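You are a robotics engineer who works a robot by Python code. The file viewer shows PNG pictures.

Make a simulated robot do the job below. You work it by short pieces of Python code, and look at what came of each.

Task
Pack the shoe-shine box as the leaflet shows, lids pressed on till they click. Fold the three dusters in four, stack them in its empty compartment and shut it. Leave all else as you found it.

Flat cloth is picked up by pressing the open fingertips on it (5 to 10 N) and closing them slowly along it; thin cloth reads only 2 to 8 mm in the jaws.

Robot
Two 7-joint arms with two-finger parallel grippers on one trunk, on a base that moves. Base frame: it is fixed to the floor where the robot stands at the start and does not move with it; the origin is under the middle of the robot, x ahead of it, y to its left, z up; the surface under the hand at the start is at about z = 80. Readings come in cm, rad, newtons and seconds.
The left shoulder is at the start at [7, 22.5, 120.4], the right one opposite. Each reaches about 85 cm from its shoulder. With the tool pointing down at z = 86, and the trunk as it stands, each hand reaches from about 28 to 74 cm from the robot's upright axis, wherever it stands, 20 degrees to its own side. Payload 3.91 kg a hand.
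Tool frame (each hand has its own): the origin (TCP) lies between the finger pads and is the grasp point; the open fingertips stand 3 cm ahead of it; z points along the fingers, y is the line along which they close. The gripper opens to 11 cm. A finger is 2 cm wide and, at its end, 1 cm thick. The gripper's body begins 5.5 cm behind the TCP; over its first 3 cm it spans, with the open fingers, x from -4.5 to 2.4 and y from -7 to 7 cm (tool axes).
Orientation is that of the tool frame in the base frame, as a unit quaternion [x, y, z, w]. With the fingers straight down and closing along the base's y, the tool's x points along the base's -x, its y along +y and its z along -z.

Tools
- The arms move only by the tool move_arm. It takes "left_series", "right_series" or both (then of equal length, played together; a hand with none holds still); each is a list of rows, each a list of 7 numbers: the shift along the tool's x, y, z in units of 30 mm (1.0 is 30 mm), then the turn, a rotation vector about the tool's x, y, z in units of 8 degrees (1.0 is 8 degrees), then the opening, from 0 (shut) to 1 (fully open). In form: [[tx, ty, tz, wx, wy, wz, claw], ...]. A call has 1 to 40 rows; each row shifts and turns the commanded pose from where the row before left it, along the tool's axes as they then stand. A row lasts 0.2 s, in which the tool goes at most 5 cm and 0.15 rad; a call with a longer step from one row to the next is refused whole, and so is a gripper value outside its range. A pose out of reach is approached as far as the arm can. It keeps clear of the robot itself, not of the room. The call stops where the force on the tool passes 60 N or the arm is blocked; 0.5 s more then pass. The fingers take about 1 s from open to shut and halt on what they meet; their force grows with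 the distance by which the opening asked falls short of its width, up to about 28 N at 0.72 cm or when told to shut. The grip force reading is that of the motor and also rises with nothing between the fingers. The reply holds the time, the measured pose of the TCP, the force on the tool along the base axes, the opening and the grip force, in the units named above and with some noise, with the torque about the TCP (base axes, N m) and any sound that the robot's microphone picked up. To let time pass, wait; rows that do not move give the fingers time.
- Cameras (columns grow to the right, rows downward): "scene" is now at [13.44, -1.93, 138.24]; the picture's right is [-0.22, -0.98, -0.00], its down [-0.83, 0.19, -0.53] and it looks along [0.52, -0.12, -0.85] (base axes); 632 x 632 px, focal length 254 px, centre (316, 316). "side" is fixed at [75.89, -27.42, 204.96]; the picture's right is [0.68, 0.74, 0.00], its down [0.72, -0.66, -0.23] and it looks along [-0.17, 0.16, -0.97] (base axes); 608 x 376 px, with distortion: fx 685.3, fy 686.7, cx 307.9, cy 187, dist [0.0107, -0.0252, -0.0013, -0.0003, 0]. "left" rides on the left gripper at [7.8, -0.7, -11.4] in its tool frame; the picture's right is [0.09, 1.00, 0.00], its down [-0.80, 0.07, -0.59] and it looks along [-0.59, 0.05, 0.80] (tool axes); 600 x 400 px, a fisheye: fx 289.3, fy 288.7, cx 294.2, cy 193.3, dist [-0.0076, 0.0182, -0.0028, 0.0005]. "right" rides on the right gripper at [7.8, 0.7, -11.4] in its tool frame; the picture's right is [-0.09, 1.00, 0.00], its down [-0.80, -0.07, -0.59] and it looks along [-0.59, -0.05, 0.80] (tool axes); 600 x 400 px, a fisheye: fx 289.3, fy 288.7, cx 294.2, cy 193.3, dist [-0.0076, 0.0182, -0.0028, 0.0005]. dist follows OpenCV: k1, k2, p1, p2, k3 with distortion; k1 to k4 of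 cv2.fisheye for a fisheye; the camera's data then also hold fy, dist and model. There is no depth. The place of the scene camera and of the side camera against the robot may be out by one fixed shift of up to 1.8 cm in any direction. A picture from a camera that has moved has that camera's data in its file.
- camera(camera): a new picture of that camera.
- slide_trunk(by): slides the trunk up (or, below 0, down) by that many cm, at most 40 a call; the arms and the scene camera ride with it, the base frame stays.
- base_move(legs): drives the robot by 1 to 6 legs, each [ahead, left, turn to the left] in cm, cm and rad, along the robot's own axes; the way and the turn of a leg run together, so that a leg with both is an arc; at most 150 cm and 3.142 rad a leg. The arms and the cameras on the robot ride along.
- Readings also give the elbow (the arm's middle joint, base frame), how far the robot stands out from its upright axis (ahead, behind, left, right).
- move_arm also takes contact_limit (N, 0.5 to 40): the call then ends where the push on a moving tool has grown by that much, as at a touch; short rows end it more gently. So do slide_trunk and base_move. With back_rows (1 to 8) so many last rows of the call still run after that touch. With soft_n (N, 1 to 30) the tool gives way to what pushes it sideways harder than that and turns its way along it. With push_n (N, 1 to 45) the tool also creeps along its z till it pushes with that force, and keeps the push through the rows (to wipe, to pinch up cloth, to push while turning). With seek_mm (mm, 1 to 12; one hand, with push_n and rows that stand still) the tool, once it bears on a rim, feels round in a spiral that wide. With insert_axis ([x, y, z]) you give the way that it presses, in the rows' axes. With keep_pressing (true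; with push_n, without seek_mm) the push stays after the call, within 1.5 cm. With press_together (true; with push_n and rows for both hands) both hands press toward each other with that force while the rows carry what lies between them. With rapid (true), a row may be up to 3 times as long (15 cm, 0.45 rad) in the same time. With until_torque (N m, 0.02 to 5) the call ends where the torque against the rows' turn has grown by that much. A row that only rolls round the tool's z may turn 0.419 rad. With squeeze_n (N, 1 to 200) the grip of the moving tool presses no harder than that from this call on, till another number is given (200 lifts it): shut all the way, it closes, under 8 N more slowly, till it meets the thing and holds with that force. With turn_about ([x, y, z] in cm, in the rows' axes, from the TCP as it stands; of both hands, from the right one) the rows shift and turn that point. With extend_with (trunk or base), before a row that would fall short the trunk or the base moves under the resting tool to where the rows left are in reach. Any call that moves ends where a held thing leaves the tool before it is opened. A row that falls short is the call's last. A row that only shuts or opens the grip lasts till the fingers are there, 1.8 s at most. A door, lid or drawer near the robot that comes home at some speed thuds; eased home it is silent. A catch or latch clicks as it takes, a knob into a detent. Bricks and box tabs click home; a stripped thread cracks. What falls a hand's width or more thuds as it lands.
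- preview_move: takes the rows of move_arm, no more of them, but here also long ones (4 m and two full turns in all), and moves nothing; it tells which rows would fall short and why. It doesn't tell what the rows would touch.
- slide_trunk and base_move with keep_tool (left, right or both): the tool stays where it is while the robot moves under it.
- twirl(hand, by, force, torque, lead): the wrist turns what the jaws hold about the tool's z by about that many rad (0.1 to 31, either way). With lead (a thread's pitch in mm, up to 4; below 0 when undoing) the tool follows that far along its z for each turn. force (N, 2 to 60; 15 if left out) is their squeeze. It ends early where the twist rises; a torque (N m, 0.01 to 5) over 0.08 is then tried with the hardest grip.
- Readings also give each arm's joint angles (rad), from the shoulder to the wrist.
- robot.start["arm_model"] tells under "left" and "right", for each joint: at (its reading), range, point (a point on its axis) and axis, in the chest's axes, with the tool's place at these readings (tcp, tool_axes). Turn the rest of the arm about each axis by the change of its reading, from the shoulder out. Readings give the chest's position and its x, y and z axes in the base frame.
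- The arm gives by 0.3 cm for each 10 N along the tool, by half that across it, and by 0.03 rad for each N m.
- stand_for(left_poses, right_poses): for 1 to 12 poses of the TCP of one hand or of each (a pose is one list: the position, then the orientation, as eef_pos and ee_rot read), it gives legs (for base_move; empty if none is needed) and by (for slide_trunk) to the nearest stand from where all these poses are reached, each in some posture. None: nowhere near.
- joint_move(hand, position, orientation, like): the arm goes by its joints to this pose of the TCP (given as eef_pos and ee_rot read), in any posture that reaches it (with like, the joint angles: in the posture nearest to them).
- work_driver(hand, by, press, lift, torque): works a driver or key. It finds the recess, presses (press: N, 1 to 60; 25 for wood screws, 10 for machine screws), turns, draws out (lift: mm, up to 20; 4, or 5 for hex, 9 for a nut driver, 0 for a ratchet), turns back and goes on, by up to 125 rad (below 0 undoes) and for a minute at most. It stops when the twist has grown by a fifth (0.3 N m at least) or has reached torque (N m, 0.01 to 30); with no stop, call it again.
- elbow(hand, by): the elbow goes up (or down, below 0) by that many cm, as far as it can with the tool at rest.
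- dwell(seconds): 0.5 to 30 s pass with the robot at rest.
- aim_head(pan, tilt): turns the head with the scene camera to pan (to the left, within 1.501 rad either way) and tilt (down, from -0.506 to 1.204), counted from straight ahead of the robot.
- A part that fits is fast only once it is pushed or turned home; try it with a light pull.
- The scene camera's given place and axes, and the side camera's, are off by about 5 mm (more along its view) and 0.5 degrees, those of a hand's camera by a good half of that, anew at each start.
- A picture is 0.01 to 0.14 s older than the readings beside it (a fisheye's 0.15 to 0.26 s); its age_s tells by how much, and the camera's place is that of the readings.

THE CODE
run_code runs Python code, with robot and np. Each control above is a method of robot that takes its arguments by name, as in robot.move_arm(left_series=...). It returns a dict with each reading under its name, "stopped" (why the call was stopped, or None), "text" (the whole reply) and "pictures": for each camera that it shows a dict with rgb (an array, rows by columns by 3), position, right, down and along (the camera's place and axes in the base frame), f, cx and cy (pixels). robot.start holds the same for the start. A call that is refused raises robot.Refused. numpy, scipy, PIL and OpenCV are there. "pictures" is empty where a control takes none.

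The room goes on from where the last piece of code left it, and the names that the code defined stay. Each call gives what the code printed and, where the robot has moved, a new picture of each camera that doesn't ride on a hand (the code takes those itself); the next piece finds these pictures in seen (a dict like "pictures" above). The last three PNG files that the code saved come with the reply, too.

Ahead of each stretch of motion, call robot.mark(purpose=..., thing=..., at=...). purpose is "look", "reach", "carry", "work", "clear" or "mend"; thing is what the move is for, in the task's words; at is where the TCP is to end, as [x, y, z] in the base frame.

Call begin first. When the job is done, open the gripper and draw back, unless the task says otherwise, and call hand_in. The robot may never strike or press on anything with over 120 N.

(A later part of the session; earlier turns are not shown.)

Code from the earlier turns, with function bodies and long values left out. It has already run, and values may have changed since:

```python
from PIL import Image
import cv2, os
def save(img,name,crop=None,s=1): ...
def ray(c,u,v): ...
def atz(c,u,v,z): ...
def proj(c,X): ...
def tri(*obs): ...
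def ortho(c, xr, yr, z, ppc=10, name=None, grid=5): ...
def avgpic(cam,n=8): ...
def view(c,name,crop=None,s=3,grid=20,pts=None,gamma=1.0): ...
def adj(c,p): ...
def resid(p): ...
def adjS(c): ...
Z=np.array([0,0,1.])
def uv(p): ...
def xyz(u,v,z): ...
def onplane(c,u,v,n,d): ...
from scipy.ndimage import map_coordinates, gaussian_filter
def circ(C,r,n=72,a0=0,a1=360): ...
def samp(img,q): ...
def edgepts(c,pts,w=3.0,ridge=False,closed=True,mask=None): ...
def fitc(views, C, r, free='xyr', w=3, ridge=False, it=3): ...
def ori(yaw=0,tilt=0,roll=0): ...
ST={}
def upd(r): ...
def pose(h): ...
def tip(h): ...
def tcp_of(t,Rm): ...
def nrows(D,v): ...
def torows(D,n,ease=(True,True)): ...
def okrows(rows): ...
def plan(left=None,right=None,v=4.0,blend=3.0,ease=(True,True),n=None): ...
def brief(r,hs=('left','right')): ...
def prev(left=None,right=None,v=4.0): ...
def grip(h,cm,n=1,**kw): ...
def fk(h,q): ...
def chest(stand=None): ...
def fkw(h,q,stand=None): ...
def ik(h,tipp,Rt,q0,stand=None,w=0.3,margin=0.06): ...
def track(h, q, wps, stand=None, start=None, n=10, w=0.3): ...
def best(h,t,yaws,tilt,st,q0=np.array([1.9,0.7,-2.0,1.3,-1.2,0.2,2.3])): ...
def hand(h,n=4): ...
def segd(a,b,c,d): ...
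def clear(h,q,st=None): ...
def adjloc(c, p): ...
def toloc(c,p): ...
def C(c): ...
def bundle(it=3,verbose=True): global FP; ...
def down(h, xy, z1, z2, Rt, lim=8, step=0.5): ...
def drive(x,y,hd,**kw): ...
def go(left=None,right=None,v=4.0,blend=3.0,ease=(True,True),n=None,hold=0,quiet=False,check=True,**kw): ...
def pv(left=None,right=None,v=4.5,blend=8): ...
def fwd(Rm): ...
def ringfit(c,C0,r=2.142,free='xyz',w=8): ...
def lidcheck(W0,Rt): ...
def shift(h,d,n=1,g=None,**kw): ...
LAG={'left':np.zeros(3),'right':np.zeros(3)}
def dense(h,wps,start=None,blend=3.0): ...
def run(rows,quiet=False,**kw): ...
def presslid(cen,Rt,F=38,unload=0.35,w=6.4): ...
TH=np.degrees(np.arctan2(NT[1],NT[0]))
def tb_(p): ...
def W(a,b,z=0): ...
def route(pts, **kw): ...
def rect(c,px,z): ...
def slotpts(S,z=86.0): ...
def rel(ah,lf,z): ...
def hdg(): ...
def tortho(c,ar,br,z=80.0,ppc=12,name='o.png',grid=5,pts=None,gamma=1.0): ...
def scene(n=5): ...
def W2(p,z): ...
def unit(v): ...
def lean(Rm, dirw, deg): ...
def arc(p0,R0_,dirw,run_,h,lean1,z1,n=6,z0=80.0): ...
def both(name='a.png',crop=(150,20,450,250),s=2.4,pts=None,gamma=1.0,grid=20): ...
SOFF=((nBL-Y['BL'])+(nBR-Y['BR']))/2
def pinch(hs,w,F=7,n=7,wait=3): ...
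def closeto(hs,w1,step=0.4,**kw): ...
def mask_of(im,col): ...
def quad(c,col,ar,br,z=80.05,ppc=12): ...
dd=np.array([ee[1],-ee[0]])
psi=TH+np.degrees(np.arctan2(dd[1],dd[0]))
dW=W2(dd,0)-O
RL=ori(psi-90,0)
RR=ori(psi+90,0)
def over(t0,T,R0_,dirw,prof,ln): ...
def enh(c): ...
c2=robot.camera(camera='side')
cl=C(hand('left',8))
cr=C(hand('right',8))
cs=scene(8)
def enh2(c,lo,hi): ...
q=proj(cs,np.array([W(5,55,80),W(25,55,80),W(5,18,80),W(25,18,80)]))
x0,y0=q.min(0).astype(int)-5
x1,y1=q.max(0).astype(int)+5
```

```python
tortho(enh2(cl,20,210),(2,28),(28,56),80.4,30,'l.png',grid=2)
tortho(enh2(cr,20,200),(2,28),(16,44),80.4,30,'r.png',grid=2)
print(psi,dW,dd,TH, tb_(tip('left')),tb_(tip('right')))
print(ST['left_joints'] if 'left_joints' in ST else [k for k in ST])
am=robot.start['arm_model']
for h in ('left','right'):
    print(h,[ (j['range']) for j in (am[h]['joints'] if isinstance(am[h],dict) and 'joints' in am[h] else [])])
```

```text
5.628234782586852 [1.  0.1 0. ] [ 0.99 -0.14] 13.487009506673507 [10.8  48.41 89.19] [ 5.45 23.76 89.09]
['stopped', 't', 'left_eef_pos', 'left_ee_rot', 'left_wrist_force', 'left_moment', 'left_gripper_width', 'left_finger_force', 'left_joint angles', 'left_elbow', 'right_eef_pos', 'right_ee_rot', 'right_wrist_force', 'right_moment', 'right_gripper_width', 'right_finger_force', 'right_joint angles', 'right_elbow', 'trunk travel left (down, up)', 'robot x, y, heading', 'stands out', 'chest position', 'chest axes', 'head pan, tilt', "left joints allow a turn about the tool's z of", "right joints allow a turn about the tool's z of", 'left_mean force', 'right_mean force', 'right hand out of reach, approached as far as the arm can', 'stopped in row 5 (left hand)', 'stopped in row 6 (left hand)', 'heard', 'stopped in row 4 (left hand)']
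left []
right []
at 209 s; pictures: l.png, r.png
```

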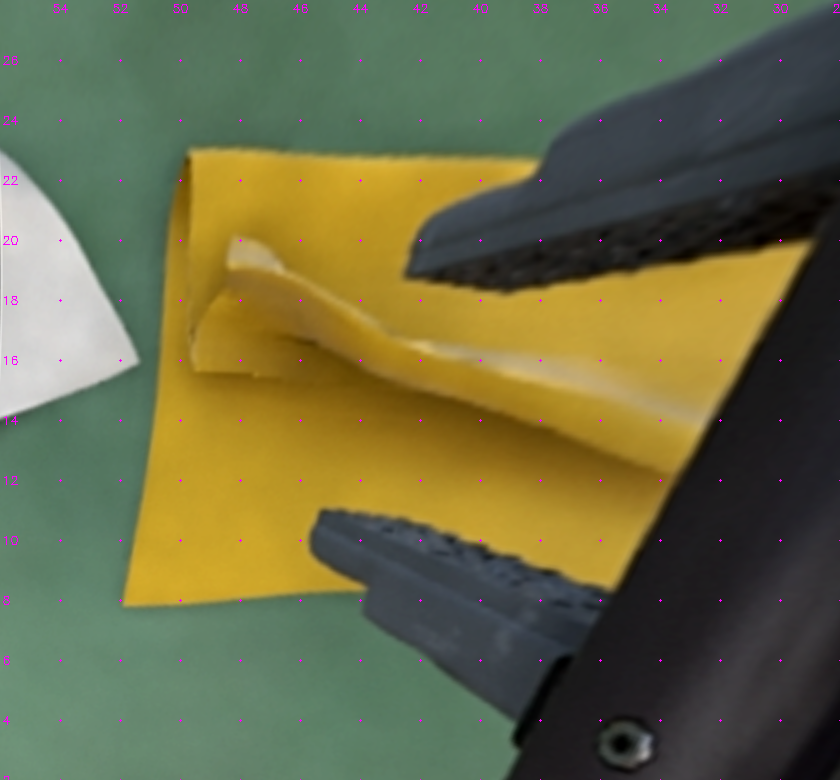

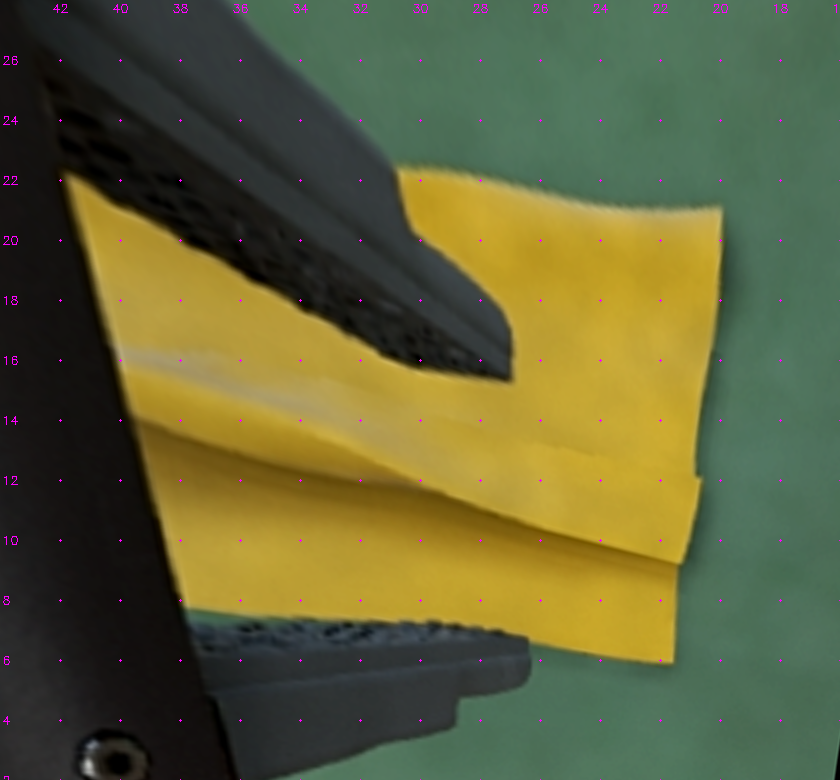

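```python
tl=W(16.4,46.0,80.85); tr=W(12.5,30.0,80.62)
robot.mark(purpose='mend',thing='yellow duster (rolled hem)',at=list(tcp_of(tl,RL)))
go(left=[(tl+Z*4.5-dW*0.5,RL,6.4),(tl,RL,6.4)],right=[(tr+Z*4.5-dW*0.5,RR,6.4),(tr,RR,6.4)],v=2.5,blend=2)
cl,cr=both('a.png',(170,40,430,250),3.2)
print(tb_(tip('left')),tb_(tip('right')))
```

```text
left tip [20.64 52.22 80.86] z [ 0. -0. -1.] F [-0.6, -1.3, 1.5] M [0.19, 0.01, -0.07] w 6.36 g 0.0 elb [3.5, 72.6, 121.5]
right tip [20.72 35.71 80.69] z [ 0.  0. -1.] F [-1.1, 1.5, -0.4] M [-0.04, -0.18, 0.13] w 6.38 g 0.0 elb [20.3, 11.5, 126.0]
t 212.5 stopped None ["left joints allow a turn about the tool's z of: [4.363, -2.094]", "right joints allow a turn about the tool's z of: [1.571, -4.712]"]
[16.37 45.96 80.86] [12.59 29.89 80.69]
at 213 s; pictures: scene, side, a.png
```

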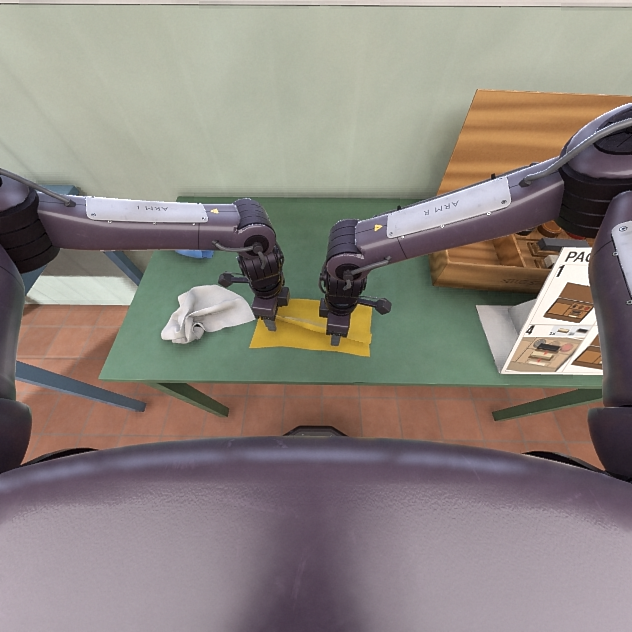

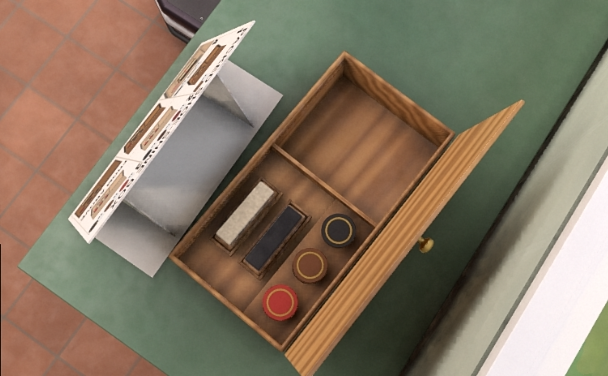

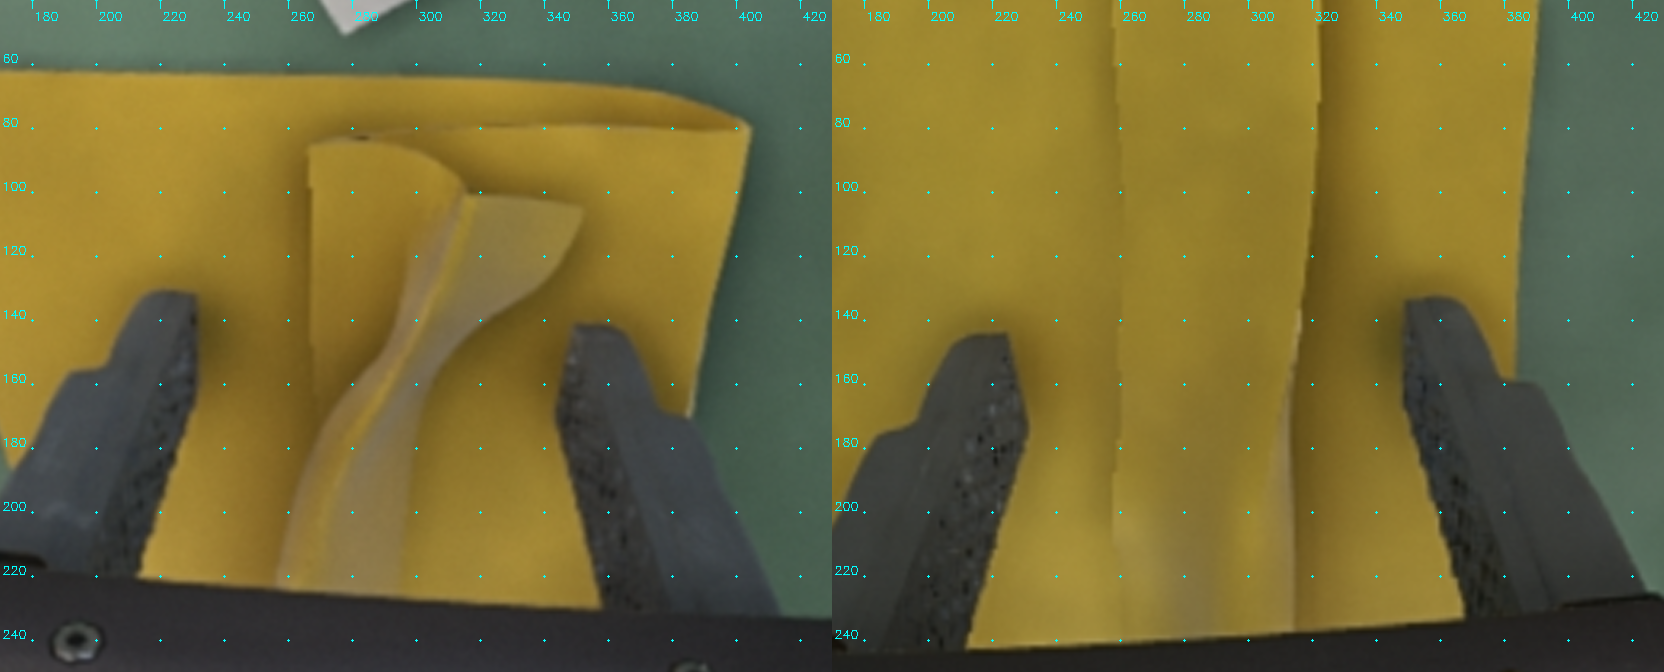

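```python
closeto(['left','right'],0,step=0.8)
cl,cr=both('a.png',(170,40,430,250),3.2)
```

```text
left tip [20.67 52.29 80.85] z [ 0. -0. -1.] F [-1.2, -1.0, 0.0] M [0.13, -0.04, -0.03] w 0.26 g 27.8 elb [3.4, 72.8, 121.5]
right tip [20.79 35.77 80.69] z [ 0. -0. -1.] F [-0.4, 1.5, -0.1] M [-0.1, -0.13, 0.03] w 0.22 g 28.5 elb [20.3, 11.6, 125.9]
t 216.5 stopped None ["left joints allow a turn about the tool's z of: [4.363, -2.094]", "right joints allow a turn about the tool's z of: [1.571, -4.712]"]
at 217 s; pictures: scene, side, a.png
```

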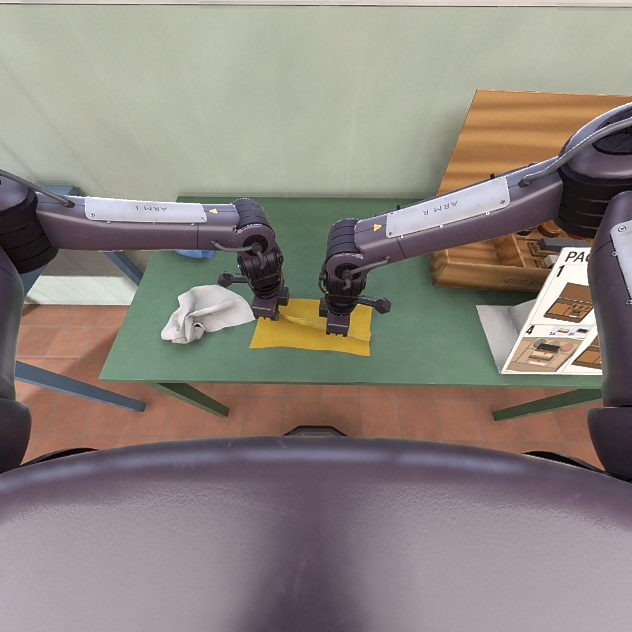

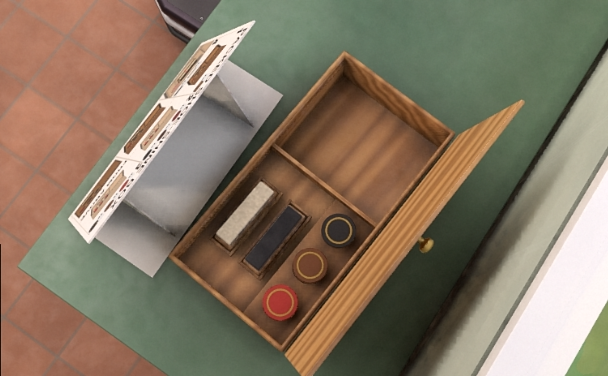

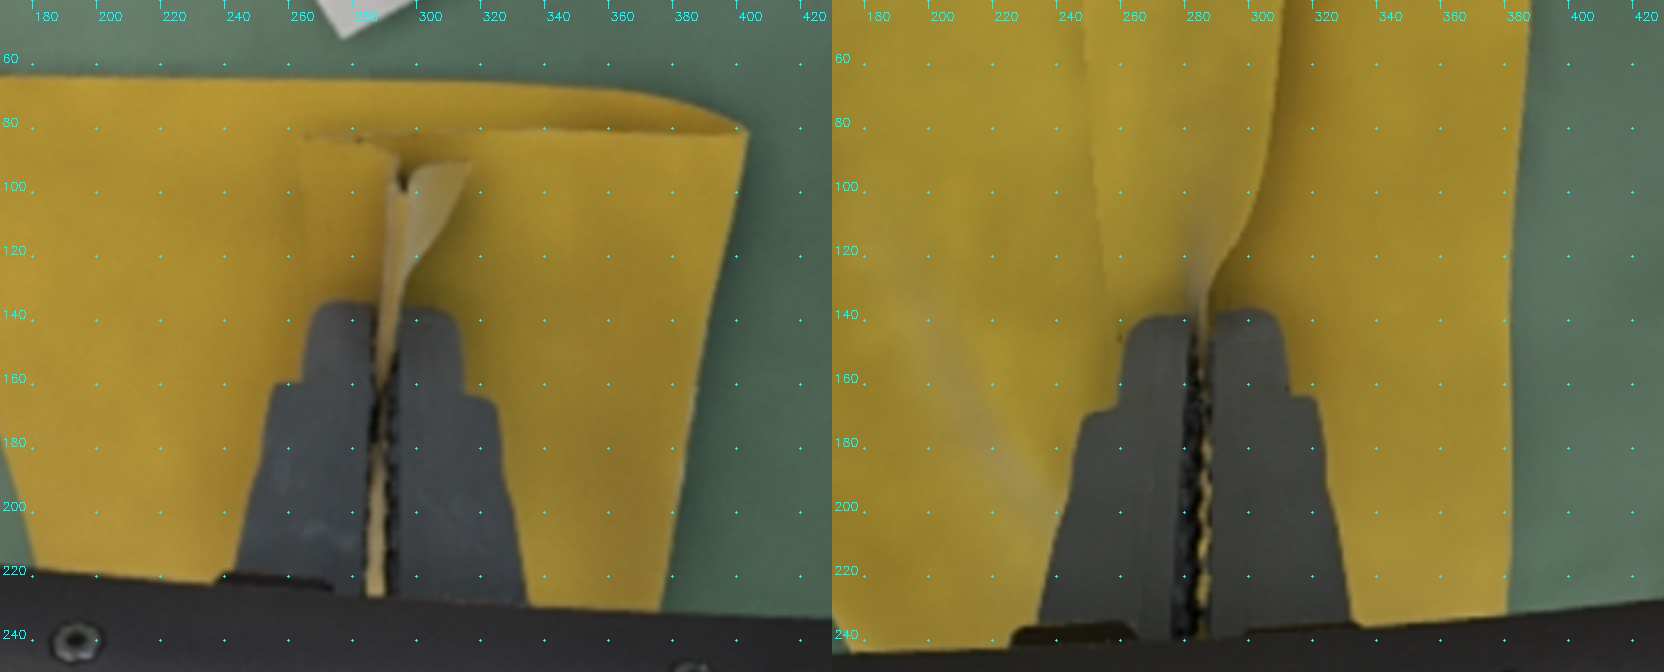

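```python
fl=W(22.6,45.2,80); fr=W(21.4,28.7,80)
Lw=[(fl+dW*x+Z*h,RL,0) for x,h in ((-4,6),(2,9),(9,6.5),(12.5,1.5),(13.2,0.1))]
Rw=[(fr+dW*x+Z*h,RR,0) for x,h in ((-6,6),(1,9),(9,6.5),(12.5,1.5),(13.2,0.1))]
robot.mark(purpose='mend',thing='yellow duster (lay the top layer back open)',at=list(tcp_of(Lw[-1][0],RL)))
go(left=Lw,right=Rw,v=3.0,blend=3)
cl,cr=both('a.png',(120,0,480,250),2.3)
cs=scene(); tortho(cs,(-2,50),(5,65),80.0,14,'s.png')
```

```text
Traceback (most recent call last):
  File "code101", line 5, in <module>
    go(left=Lw,right=Rw,v=3.0,blend=3)
    ~~^^^^^^^^^^^^^^^^^^^^^^^^^^^^^^^^
  File "code27", line 8, in go
    if 'every row is in reach' not in p['text']: raise RuntimeError(p['text'])
                                                 ^^^^^^^^^^^^^^^^^^^^^^^^^^^^^
RuntimeError: left hand would fall short: row 12 (row 12: joint 3 at its end (1 is at the shoulder); short by 0.9 cm and 0.0 rad; another posture of the arm reaches the last pose; with extend_with the robot looks for a place from which the rows are in reach)
at 217 s; pictures: scene, side
```

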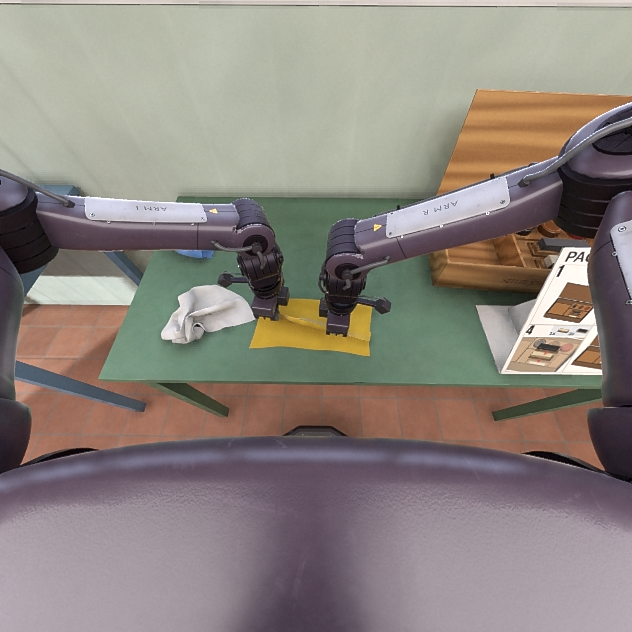

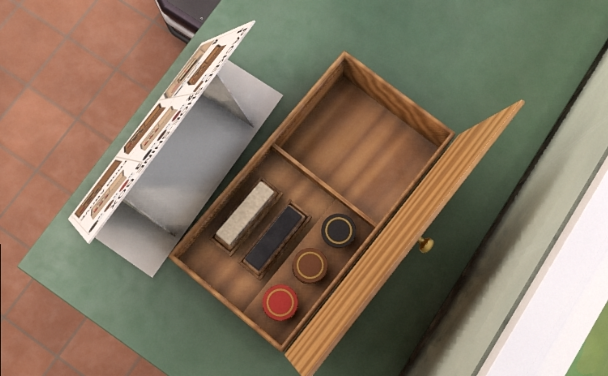

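```python
print(ST['left_joint angles'],ST['right_joint angles'],ST['chest position'],ST['trunk travel left (down, up)'])
print(am['left'].keys() if isinstance(am['left'],dict) else type(am['left']))
print(am['left'])
for ex in (10,11,12,13.2):
    Lw=[(fl+dW*x+Z*h,RL,0) for x,h in ((-4,6),(2,9),(ex-4,6.5),(ex-0.7,1.5),(ex,0.1))]
    Rw=[(fr+dW*x+Z*h,RR,0) for x,h in ((-6,6),(1,9),(ex-4,6.5),(ex-.7,1.5),(ex,0.1))]
    pv(Lw,Rw,v=3,blend=3)
```

```text
[1.585, 0.478, -1.969, 1.674, -1.175, -0.031, 1.042] [1.749, 0.264, -2.182, 1.77, -0.988, 0.058, 1.618] [-21.15, 30.96, 121.82] [-71.3, 22.7]
dict_keys(['at', 'range', 'point', 'axis', 'slides', 'tcp', 'tool_axes'])
{'at': [2.02423, 0.51295, -1.99247, 1.70519, -1.33064, 0.35954, 2.72428], 'range': [[-1.15192, 2.96706], [-0.40143, 2.56563], [-2.56563, 2.56563], [0.03491, 2.51327], [-1.46608, 1.46608], [-2.00713, 2.00713], [-3.00197, 3.00197]], 'point': [[6.49, 15.63, 0.03], [6.49, 22.63, 0.02], [13.53, 27.05, 3.48], [31.11, 35.77, 11.22], [46.28, 12.2, 5.71], [48.74, 13.27, -1.29], [48.79, 13.26, -6.79]], 'axis': [[0.0, -1.0, 0.001], [-0.4419, 0.0009, 0.8971], [-0.7816, -0.4911, -0.3845], [0.2229, 0.3557, -0.9076], [-0.8527, -0.3801, -0.3584], [-0.4059, 0.9139, -0.0036], [-0.0078, 0.0005, 1.0]], 'slides': [False, False, False, False, False, False, False], 'tcp': [48.89, 13.26, -20.29], 'tool_axes': [[-1.0, -0.0008, -0.0078], [-0.0008, 1.0, -0.0005], [0.0078, -0.0005, -1.0]]}
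11 every row is in reach
12 every row is in reach
12 every row is in reach
12 left hand would fall short: row 12 (row 12: joint 3 at its end (1 is at the shoulder); short by 0.9 cm and 0.0 rad; another posture of the arm reaches the last pose; with extend_with the robot looks for a place from which the rows
at 217 s; pictures: scene, side
```

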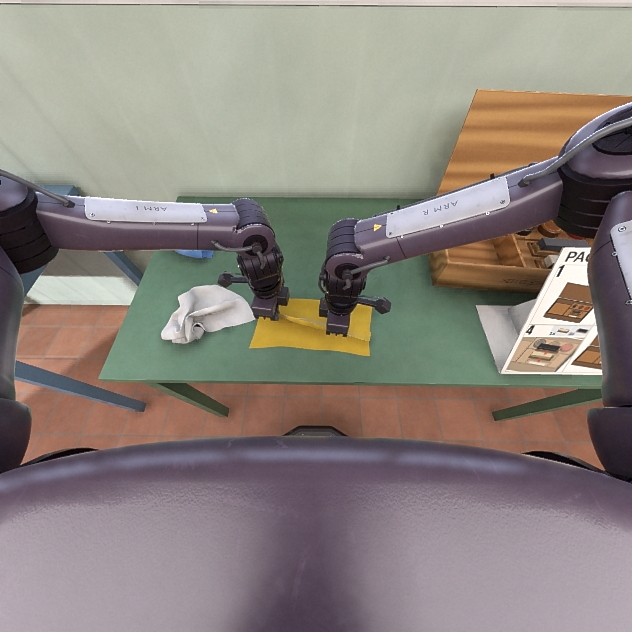

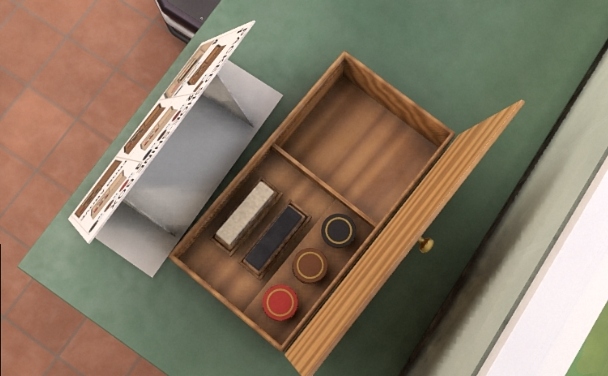

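```python
robot.mark(purpose='mend',thing='yellow duster (lay the top layer back open)',at=list(tcp_of(fl+dW*13.2+Z*0.1,RL)))
go(left=[(fl+dW*-5+Z*4,RL,0),(fl+dW*-3.5+Z*7.5,RL,0)],right=[(fr+dW*-7+Z*4,RR,0),(fr+dW*-3.5+Z*7.5,RR,0)],v=3.0,blend=2,quiet=True)
x,y,h=ST['robot x, y, heading']; ab=tb_(np.array([x,y,0]))[:2]+dd*9.8
route([(ab[0],ab[1],np.degrees(h))])
print([ (tip(h_)-f_)@dW for h_,f_ in (('left',fl),('right',fr))])
Lw=[(fl+dW*x+Z*h,RL,0) for x,h in ((10,5.5),(12.5,1.5),(13.2,0.1))]
Rw=[(fr+dW*x+Z*h,RR,0) for x,h in ((10,5.5),(12.5,1.5),(13.2,0.1))]
go(left=Lw,right=Rw,v=2.5,blend=2)
cl,cr=both('a.png',(120,0,480,250),2.3)
cs=scene(); tortho(cs,(-2,50),(5,65),80.0,14,'s.png')
```

```text
left tip [32.98 53.46 87.54] z [-0. -0. -1.] F [-0.3, -2.9, 1.1] M [0.45, 0.18, -0.12] w 0.26 g 28.0 elb [13.4, 72.7, 126.2]
right tip [35.6  37.16 87.44] z [ 0. -0. -1.] F [-1.2, 0.5, -0.2] M [-0.09, -0.24, -0.11] w 0.22 g 27.9 elb [29.1, 11.9, 130.1]
t 220.2 stopped None []
stand [-20.26  33.93   0.  ] 13.750987083139757
[np.float64(6.123857070923556), np.float64(6.067850696536628)]
left tip [39.96 54.17 80.53] z [ 0.  0. -1.] F [-1.0, -1.2, 9.8] M [0.27, 0.33, -0.1] w 0.26 g 27.7 elb [16.8, 67.3, 121.4]
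right tip [42.64 37.92 80.5 ] z [ 0. -0. -1.] F [-3.7, 1.8, 8.3] M [-0.13, -0.11, 0.12] w 0.22 g 28.1 elb [29.9, 15.7, 124.1]
t 222.1 stopped None ["left joints allow a turn about the tool's z of: [4.189, -2.443]", "right joints allow a turn about the tool's z of: [1.92, -4.538]"]
at 222 s; pictures: scene, side, a.png, s.png
```

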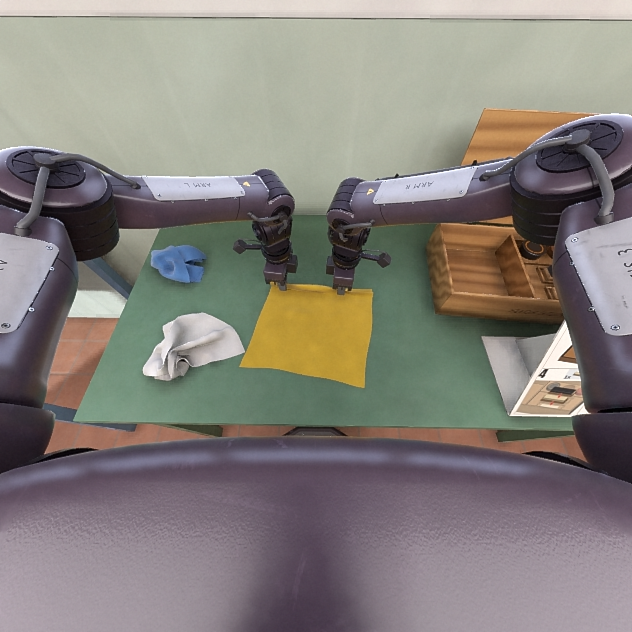

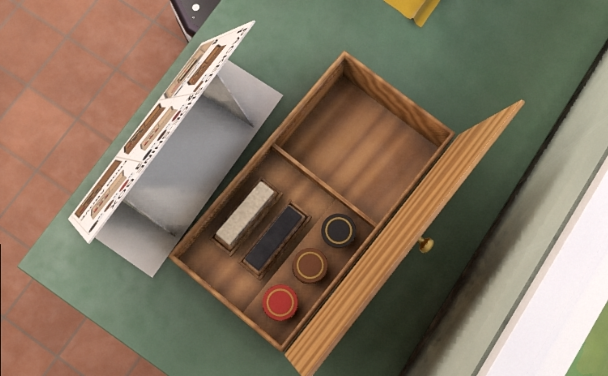

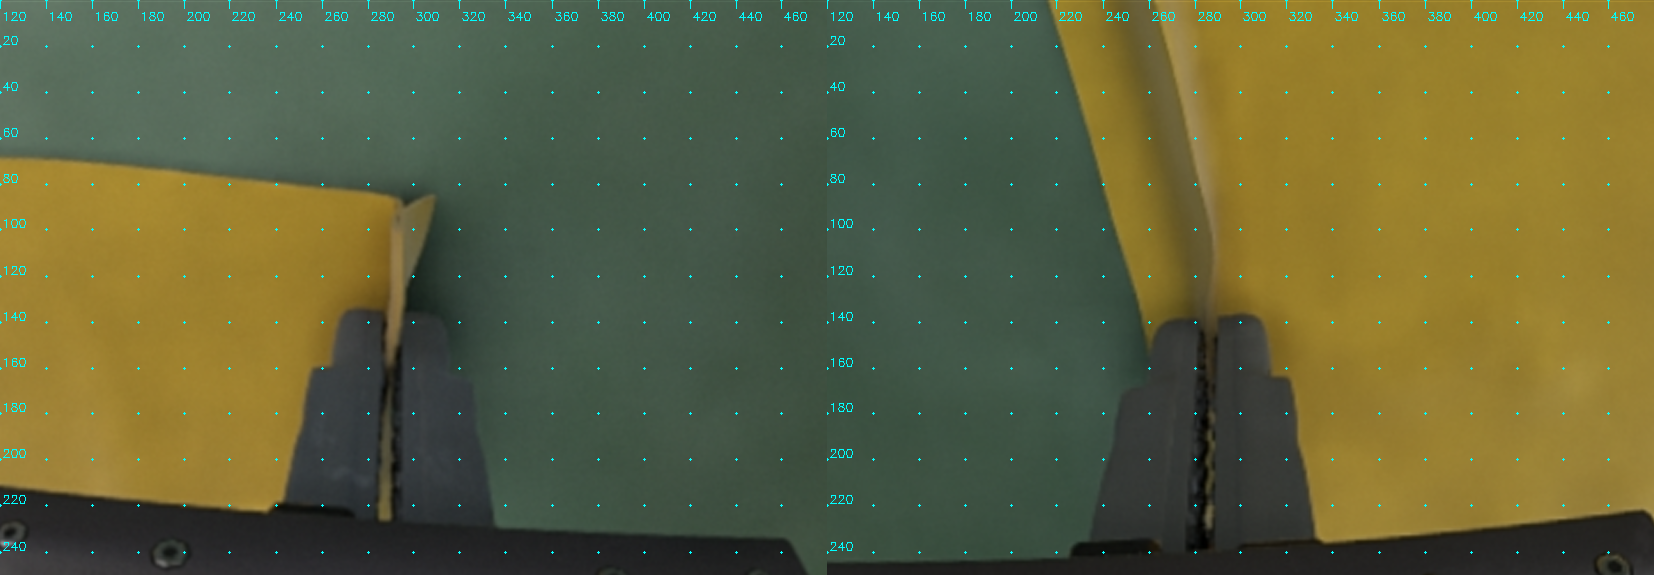

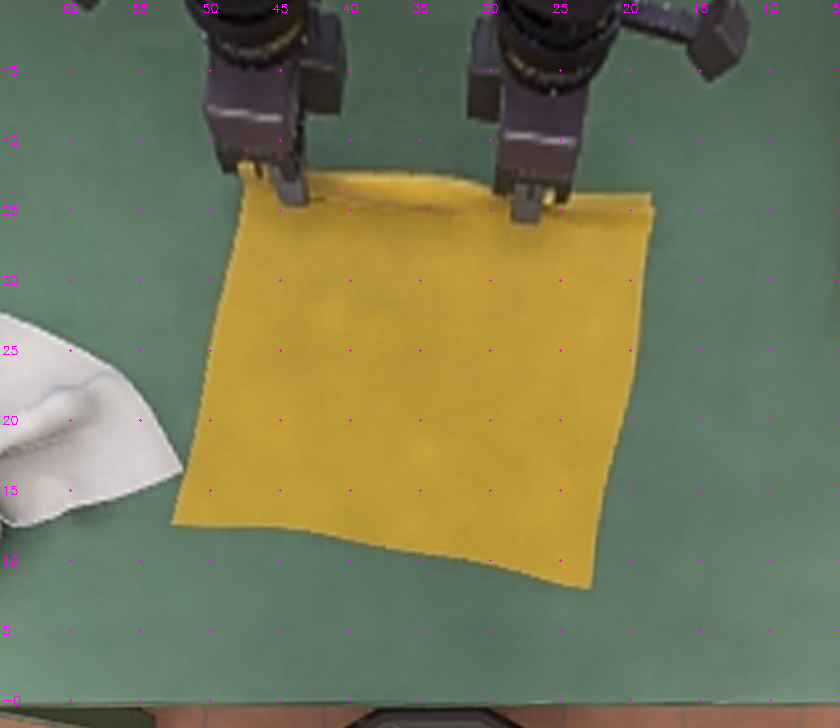

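```python
CMD={'left':Lw[-1][0],'right':Rw[-1][0]}
for h in CMD: LAG[h]=CMD[h]-tip(h)
print(LAG)
robot.mark(purpose='clear',thing='yellow duster',at=list(tcp_of(CMD['left']+dW*2.8+Z*5,RL)))
go(left=[(CMD['left']+dW*2.8,RL,5.6)],right=[(CMD['right']+dW*2.8,RR,5.6)],n=7,ease=(False,False))
# middle line estimate from the near edge
cs=scene()
NL=np.array([12.6,52.7])+SOFF[:2]; NR=np.array([8.0,22.8])+SOFF[:2]
e=unit(NL-NR); d2=np.array([e[1],-e[0]]); print(e,d2,np.linalg.norm(NL-NR))
ml=NL-e*3.2+np.array([0.985,-0.17])*15.2; mr=NR+e*3.2+np.array([0.985,-0.17])*15.2
dW=unit(W2(d2,0)-W2((0,0),0)); psi=np.degrees(np.arctan2(dW[1],dW[0])); RL=ori(psi-90,0); RR=ori(psi+90,0); print(psi,ml,mr)
robot.mark(purpose='reach',thing='yellow duster (middle line)',at=list(tcp_of(W2(ml,80),RL)))
go(left=[(tip('left')+Z*5,RL,5.6),(W2(ml,87),RL,5.6)],right=[(tip('right')+Z*5,RR,5.6),(W2(mr,87),RR,5.6)],v=3.5,blend=3)
cl=C(hand('left',3)); cr=C(hand('right',3)); cs=scene()
tortho(cs,(-2,50),(5,65),80.0,14,'s.png')
a_=tortho(cl,(4,46),(32,60),80.1,18,'_l.png',grid=2); b_=tortho(cr,(4,46),(12,40),80.1,18,'_r.png',grid=2)
def hcat(fs,name):
    ims=[np.array(Image.open(f).convert('RGB')) for f in fs]; H=max(i.shape[0] for i in ims)
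    Image.fromarray(np.hstack([np.pad(i,((0,H-i.shape[0]),(0,4),(0,0))) for i in ims])).save(name)
    for f in fs: os.remove(f)
hcat(['_l.png','_r.png'],'a.png')
```

```text
{'left': array([ 0.06,  0.05, -0.43]), 'right': array([ 0.05, -0.02, -0.4 ])}
left tip [42.78 54.41 80.15] z [ 0.  0. -1.] F [-0.9, -1.0, 4.0] M [0.14, 0.11, -0.06] w 5.61 g 0.6 elb [17.7, 65.0, 120.7]
right tip [45.48 38.23 80.17] z [ 0.  0. -1.] F [-3.1, 1.4, 3.3] M [-0.22, -0.5, 0.07] w 5.54 g 0.1 elb [29.7, 17.1, 123.2]
t 223.7 stopped None ["left joints allow a turn about the tool's z of: [4.014, -2.443]", "right joints allow a turn about the tool's z of: [2.094, -4.363]"]
[0.15 0.99] [ 0.99 -0.15] 30.251776807321587
4.740847244118283 [26.46 46.36] [22.83 22.78]
left tip [30.42 55.07 87.02] z [ 0.  0. -1.] F [0.6, -1.6, 1.9] M [0.32, 0.22, 0.0] w 5.59 g 0.1 elb [11.6, 74.9, 126.0]
right tip [32.41 31.06 86.98] z [ 0.  0. -1.] F [-1.3, 1.1, 0.3] M [-0.16, -0.11, -0.03] w 5.58 g 0.0 elb [28.8, 5.0, 128.5]
t 225.7 stopped None ["left joints allow a turn about the tool's z of: [4.189, -1.92]", "right joints allow a turn about the tool's z of: [1.571, -4.712]"]
at 226 s; pictures: scene, side, s.png, a.png
```

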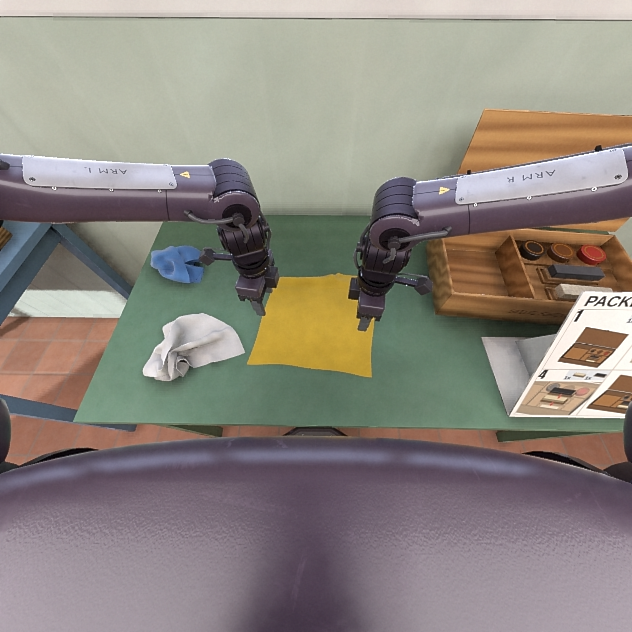

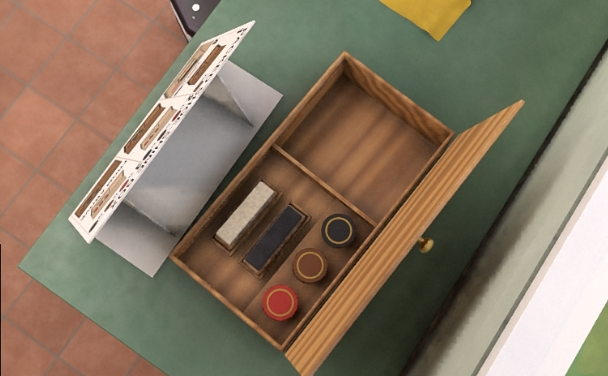

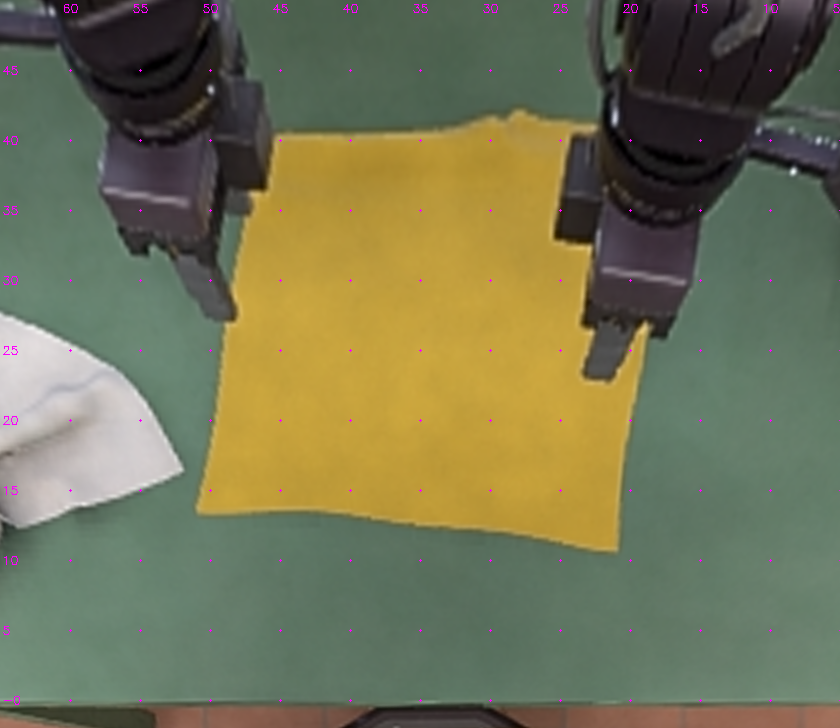

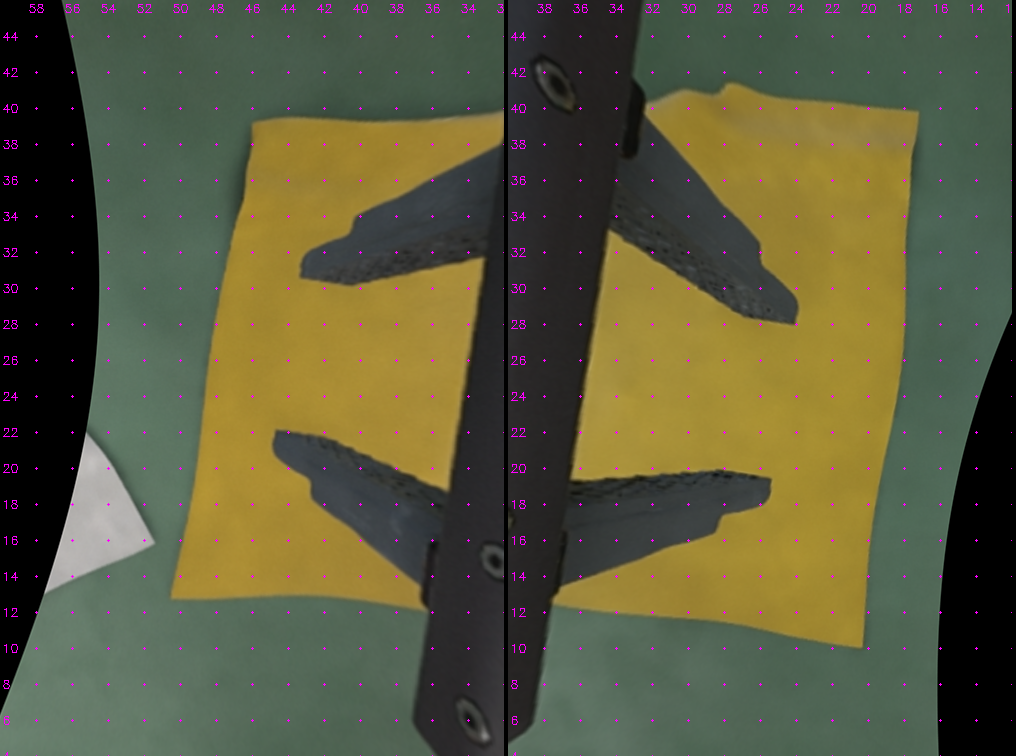

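```python
def dirW(deg): return np.array([np.cos(np.radians(deg)),np.sin(np.radians(deg)),0.])
def pair(c,half,ps,z,g,ln=0,ldir=None,out=0):
    # two-hand poses: centre c (world), closing direction ps (deg), hands half cm to either side; fingers lean ln deg toward ldir; out = wrists tilted apart
    d=dirW(ps); e=dirW(ps+90); o=[]
    for s in (1,-1):
        Rm=ori(ps-90*s,0)
        if out: Rm=lean(Rm,-s*e,out)
        if ln: Rm=lean(Rm,d if ldir is None else ldir,ln)
        o.append((np.r_[(np.asarray(c)[:2]+s*half*e[:2]),z],Rm,g))
    return o
def split(ps_): return [p[0] for p in ps_],[p[1] for p in ps_]
ml=W(27.9,45.0,80); mr=W(25.5,21.6,80); c0=(ml+mr)/2; half=np.linalg.norm(ml-mr)/2
ps0=np.degrees(np.arctan2(*(ml-mr)[1::-1]))-90; print(ps0,half)
def fold1_path(c0,half,ps0,c1,ps1,sg,lam=35):
    # lift, turn, then lay down while drawing along sg*dir(ps1)
    d=sg*dirW(ps1); up=[pair(c0,half,ps0,88,0),pair(c0,half,ps0,95.5,0)]
    n=max(1,int(abs(ps1-ps0)/12))
    for s in np.linspace(0,1,n+1)[1:]: up.append(pair(c0+(c1-c0)*s,half,ps0+(ps1-ps0)*s,96,0))
    dn=[pair(c1+d*x,half,ps1,80+h,0,lam*l,-d) for x,h,l in ((1,13,0.2),(5,10.5,0.5),(11,6,0.9),(16,1.5,1))]
    return up,dn
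for rot in (90,80,70,-70,-80):
    c1=W(28,39,80); ps1=ps0+rot; sg=-1 if rot>0 else 1
    up,dn=fold1_path(c0,half,ps0,c1,ps1,sg)
    print(rot,end=' '); pv(*split([pair(c0,half,ps0,81,0)]+up+dn),v=4.8,blend=3)
```

```text
7.630995921244562 11.761377470347595
90 23 left hand would fall short: row 17, 18, 19, 20, 21, 22, 23 (row 17: joint 5, 7 at its end (1 is at the shoulder); short by 1.0 cm and 0.052 rad; no clear posture reaches the last pose from here; it does with the base 7.1 cm ahead 
80 22 left hand would fall short: row 18, 19, 20, 21, 22 (row 18: joint 5, 7 at its end (1 is at the shoulder); short by 4.2 cm and 0.14 rad; no clear posture reaches the last pose from here; it does with the base 0.0 cm ahead and -10.0
70 20 left hand would fall short: row 17, 18, 19, 20 (row 17: joint 5, 7 at its end (1 is at the shoulder); short by 3.7 cm and 0.105 rad; the last pose is in reach with the trunk moved by 10.0 cm; with extend_with the robot looks for a
-70 20 left hand would fall short: row 16, 17, 18, 19, 20 (row 16: joint 2, 3 at its end (1 is at the shoulder); short by 2.8 cm and 0.087 rad; no clear posture reaches the last pose from here; it does with the base 21.2 cm ahead and -21
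-80 22 left hand would fall short: row 18, 19, 20, 21, 22 (row 18: the arm would meet the robot's body; short by 3.7 cm and 0.122 rad; no clear posture reaches the last pose from here; it does with the base 0.0 cm ahead and -30.0 to the
at 226 s; pictures: scene, side
```

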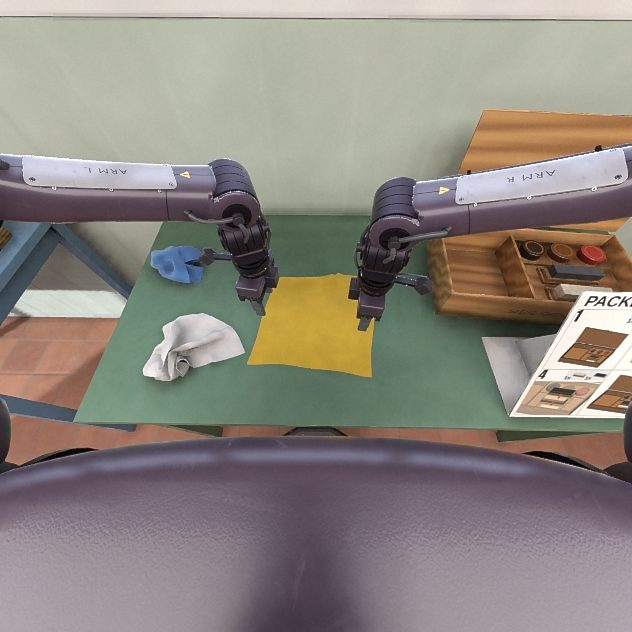

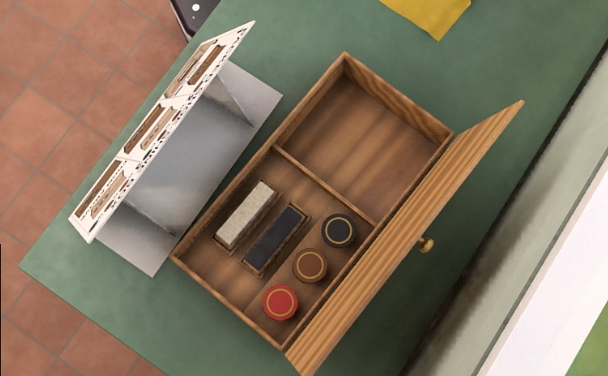

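```python
def ok(ps_,v=4.8,blend=3):
    L_,R_=split(ps_); rows=plan(L_,R_,v,blend)
    if len(rows['left_series'])>40: return 'long'
    t=robot.preview_move(**rows)['text']
    return 'OK' if 'every row is in reach' in t else t[:150]
for rot,sg,(a1,b1) in ((90,1,(28,28)),(90,1,(30,24)),(80,1,(28,28)),(70,1,(28,28)),(-70,-1,(28,28)),(-80,-1,(28,28)),(-60,-1,(30,28)),(60,-1,(32,36)),(50,-1,(32,36)),(90,-1,(30,44))):
  for lam in (35,20):
    c1=W(a1,b1,80); ps1=ps0+rot
    up,dn=fold1_path(c0,half,ps0,c1,ps1,sg,lam)
    print(rot,sg,a1,b1,lam,ok([pair(c0,half,ps0,81,0)]+up+dn))
print('second pinch')
for ps in (7.6,-5,-20,25,35):
  for out in (8,12,16):
    print(ps,out,ok([pair(W(28,32,80),9,ps,86,5.6,out=out),pair(W(28,32,80),5.3,ps,80,5.6,out=out),pair(W(28,32,80),5.3,ps,96,0,out=out)]))
```

```text
90 1 28 28 35 left hand would fall short: row 16, 17 (row 16: joint 5, 7 at its end (1 is at the shoulder); short by 0.7 cm and 0.052 rad; another posture of the ar
90 1 28 28 20 left hand would fall short: row 16 (row 16: joint 5, 7 at its end (1 is at the shoulder); short by 1.5 cm and 0.105 rad; another posture of the arm re
90 1 30 24 35 left hand would fall short: row 17 (row 17: joint 5, 7 at its end (1 is at the shoulder); short by 1.4 cm and 0.105 rad; another posture of the arm re
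90 1 30 24 20 left hand would fall short: row 16 (row 16: joint 5, 7 at its end (1 is at the shoulder); short by 0.7 cm and 0.052 rad; another posture of the arm re
80 1 28 28 35 right hand would fall short: row 18, 19, 20, 21, 22 (row 18: joint 3 at its end (1 is at the shoulder); short by 3.0 cm and 0.105 rad; no clear postur
80 1 28 28 20 right hand would fall short: row 18, 19, 20, 21 (row 18: joint 3 at its end (1 is at the shoulder); short by 4.7 cm and 0.087 rad; no clear posture re
70 1 28 28 35 right hand would fall short: row 16, 17, 18, 19, 20 (row 16: joint 3 at its end (1 is at the shoulder); short by 2.4 cm and 0.087 rad; no clear postur
70 1 28 28 20 right hand would fall short: row 17, 18, 19, 20 (row 17: joint 3 at its end (1 is at the shoulder); short by 4.8 cm and 0.087 rad; no clear posture re
-70 -1 28 28 35 right hand would fall short: row 15, 16, 17, 18, 19, 20 (row 15: joint 5, 7 at its end (1 is at the shoulder); short by 0.4 cm and 0.017 rad; no clear
-70 -1 28 28 20 right hand would fall short: row 16, 17, 18, 19, 20 (row 16: joint 5, 7 at its end (1 is at the shoulder); short by 2.9 cm and 0.07 rad; the last pose
-80 -1 28 28 35 right hand would fall short: row 16, 17, 18, 19, 20, 21, 22 (row 16: joint 5, 7 at its end (1 is at the shoulder); short by 1.7 cm and 0.105 rad; no c
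-80 -1 28 28 20 right hand would fall short: row 15, 16, 17, 18, 19, 20, 21 (row 15: joint 5, 7 at its end (1 is at the shoulder); short by 0.4 cm and 0.052 rad; no c
-60 -1 30 28 35 right hand would fall short: row 16, 17, 18, 19 (row 16: joint 5, 7 at its end (1 is at the shoulder); short by 2.3 cm and 0.07 rad; the last pose is 
-60 -1 30 28 20 right hand would fall short: row 17, 19 (row 17: joint 5, 7 at its end (1 is at the shoulder); short by 1.2 cm and 0.017 rad; the last pose is in reac
60 -1 32 36 35 left hand would fall short: row 17, 18, 19 (row 17: the arm would meet the robot's body; short by 2.4 cm and 0.052 rad; the last pose is in reach with
60 -1 32 36 20 OK
50 -1 32 36 35 left hand would fall short: row 17, 18 (row 17: the arm would meet the robot's body; short by 3.1 cm and 0.035 rad; the last pose is in reach with the
50 -1 32 36 20 OK
90 -1 30 44 35 left hand would fall short: row 18, 19, 20, 21, 22, 23 (row 18: joint 5, 7 at its end (1 is at the shoulder); short by 1.3 cm and 0.052 rad; no clear 
90 -1 30 44 20 left hand would fall short: row 18, 19, 20, 21, 22 (row 18: joint 5, 7 at its end (1 is at the shoulder); short by 3.2 cm and 0.07 rad; the last pose 
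second pinch
7.6 8 OK
7.6 12 OK
7.6 16 OK
-5 8 OK
-5 12 OK
-5 16 OK
-20 8 OK
-20 12 OK
-20 16 OK
25 8 OK
25 12 OK
25 16 OK
35 8 OK
35 12 OK
35 16 OK
at 226 s; pictures: scene, side
```

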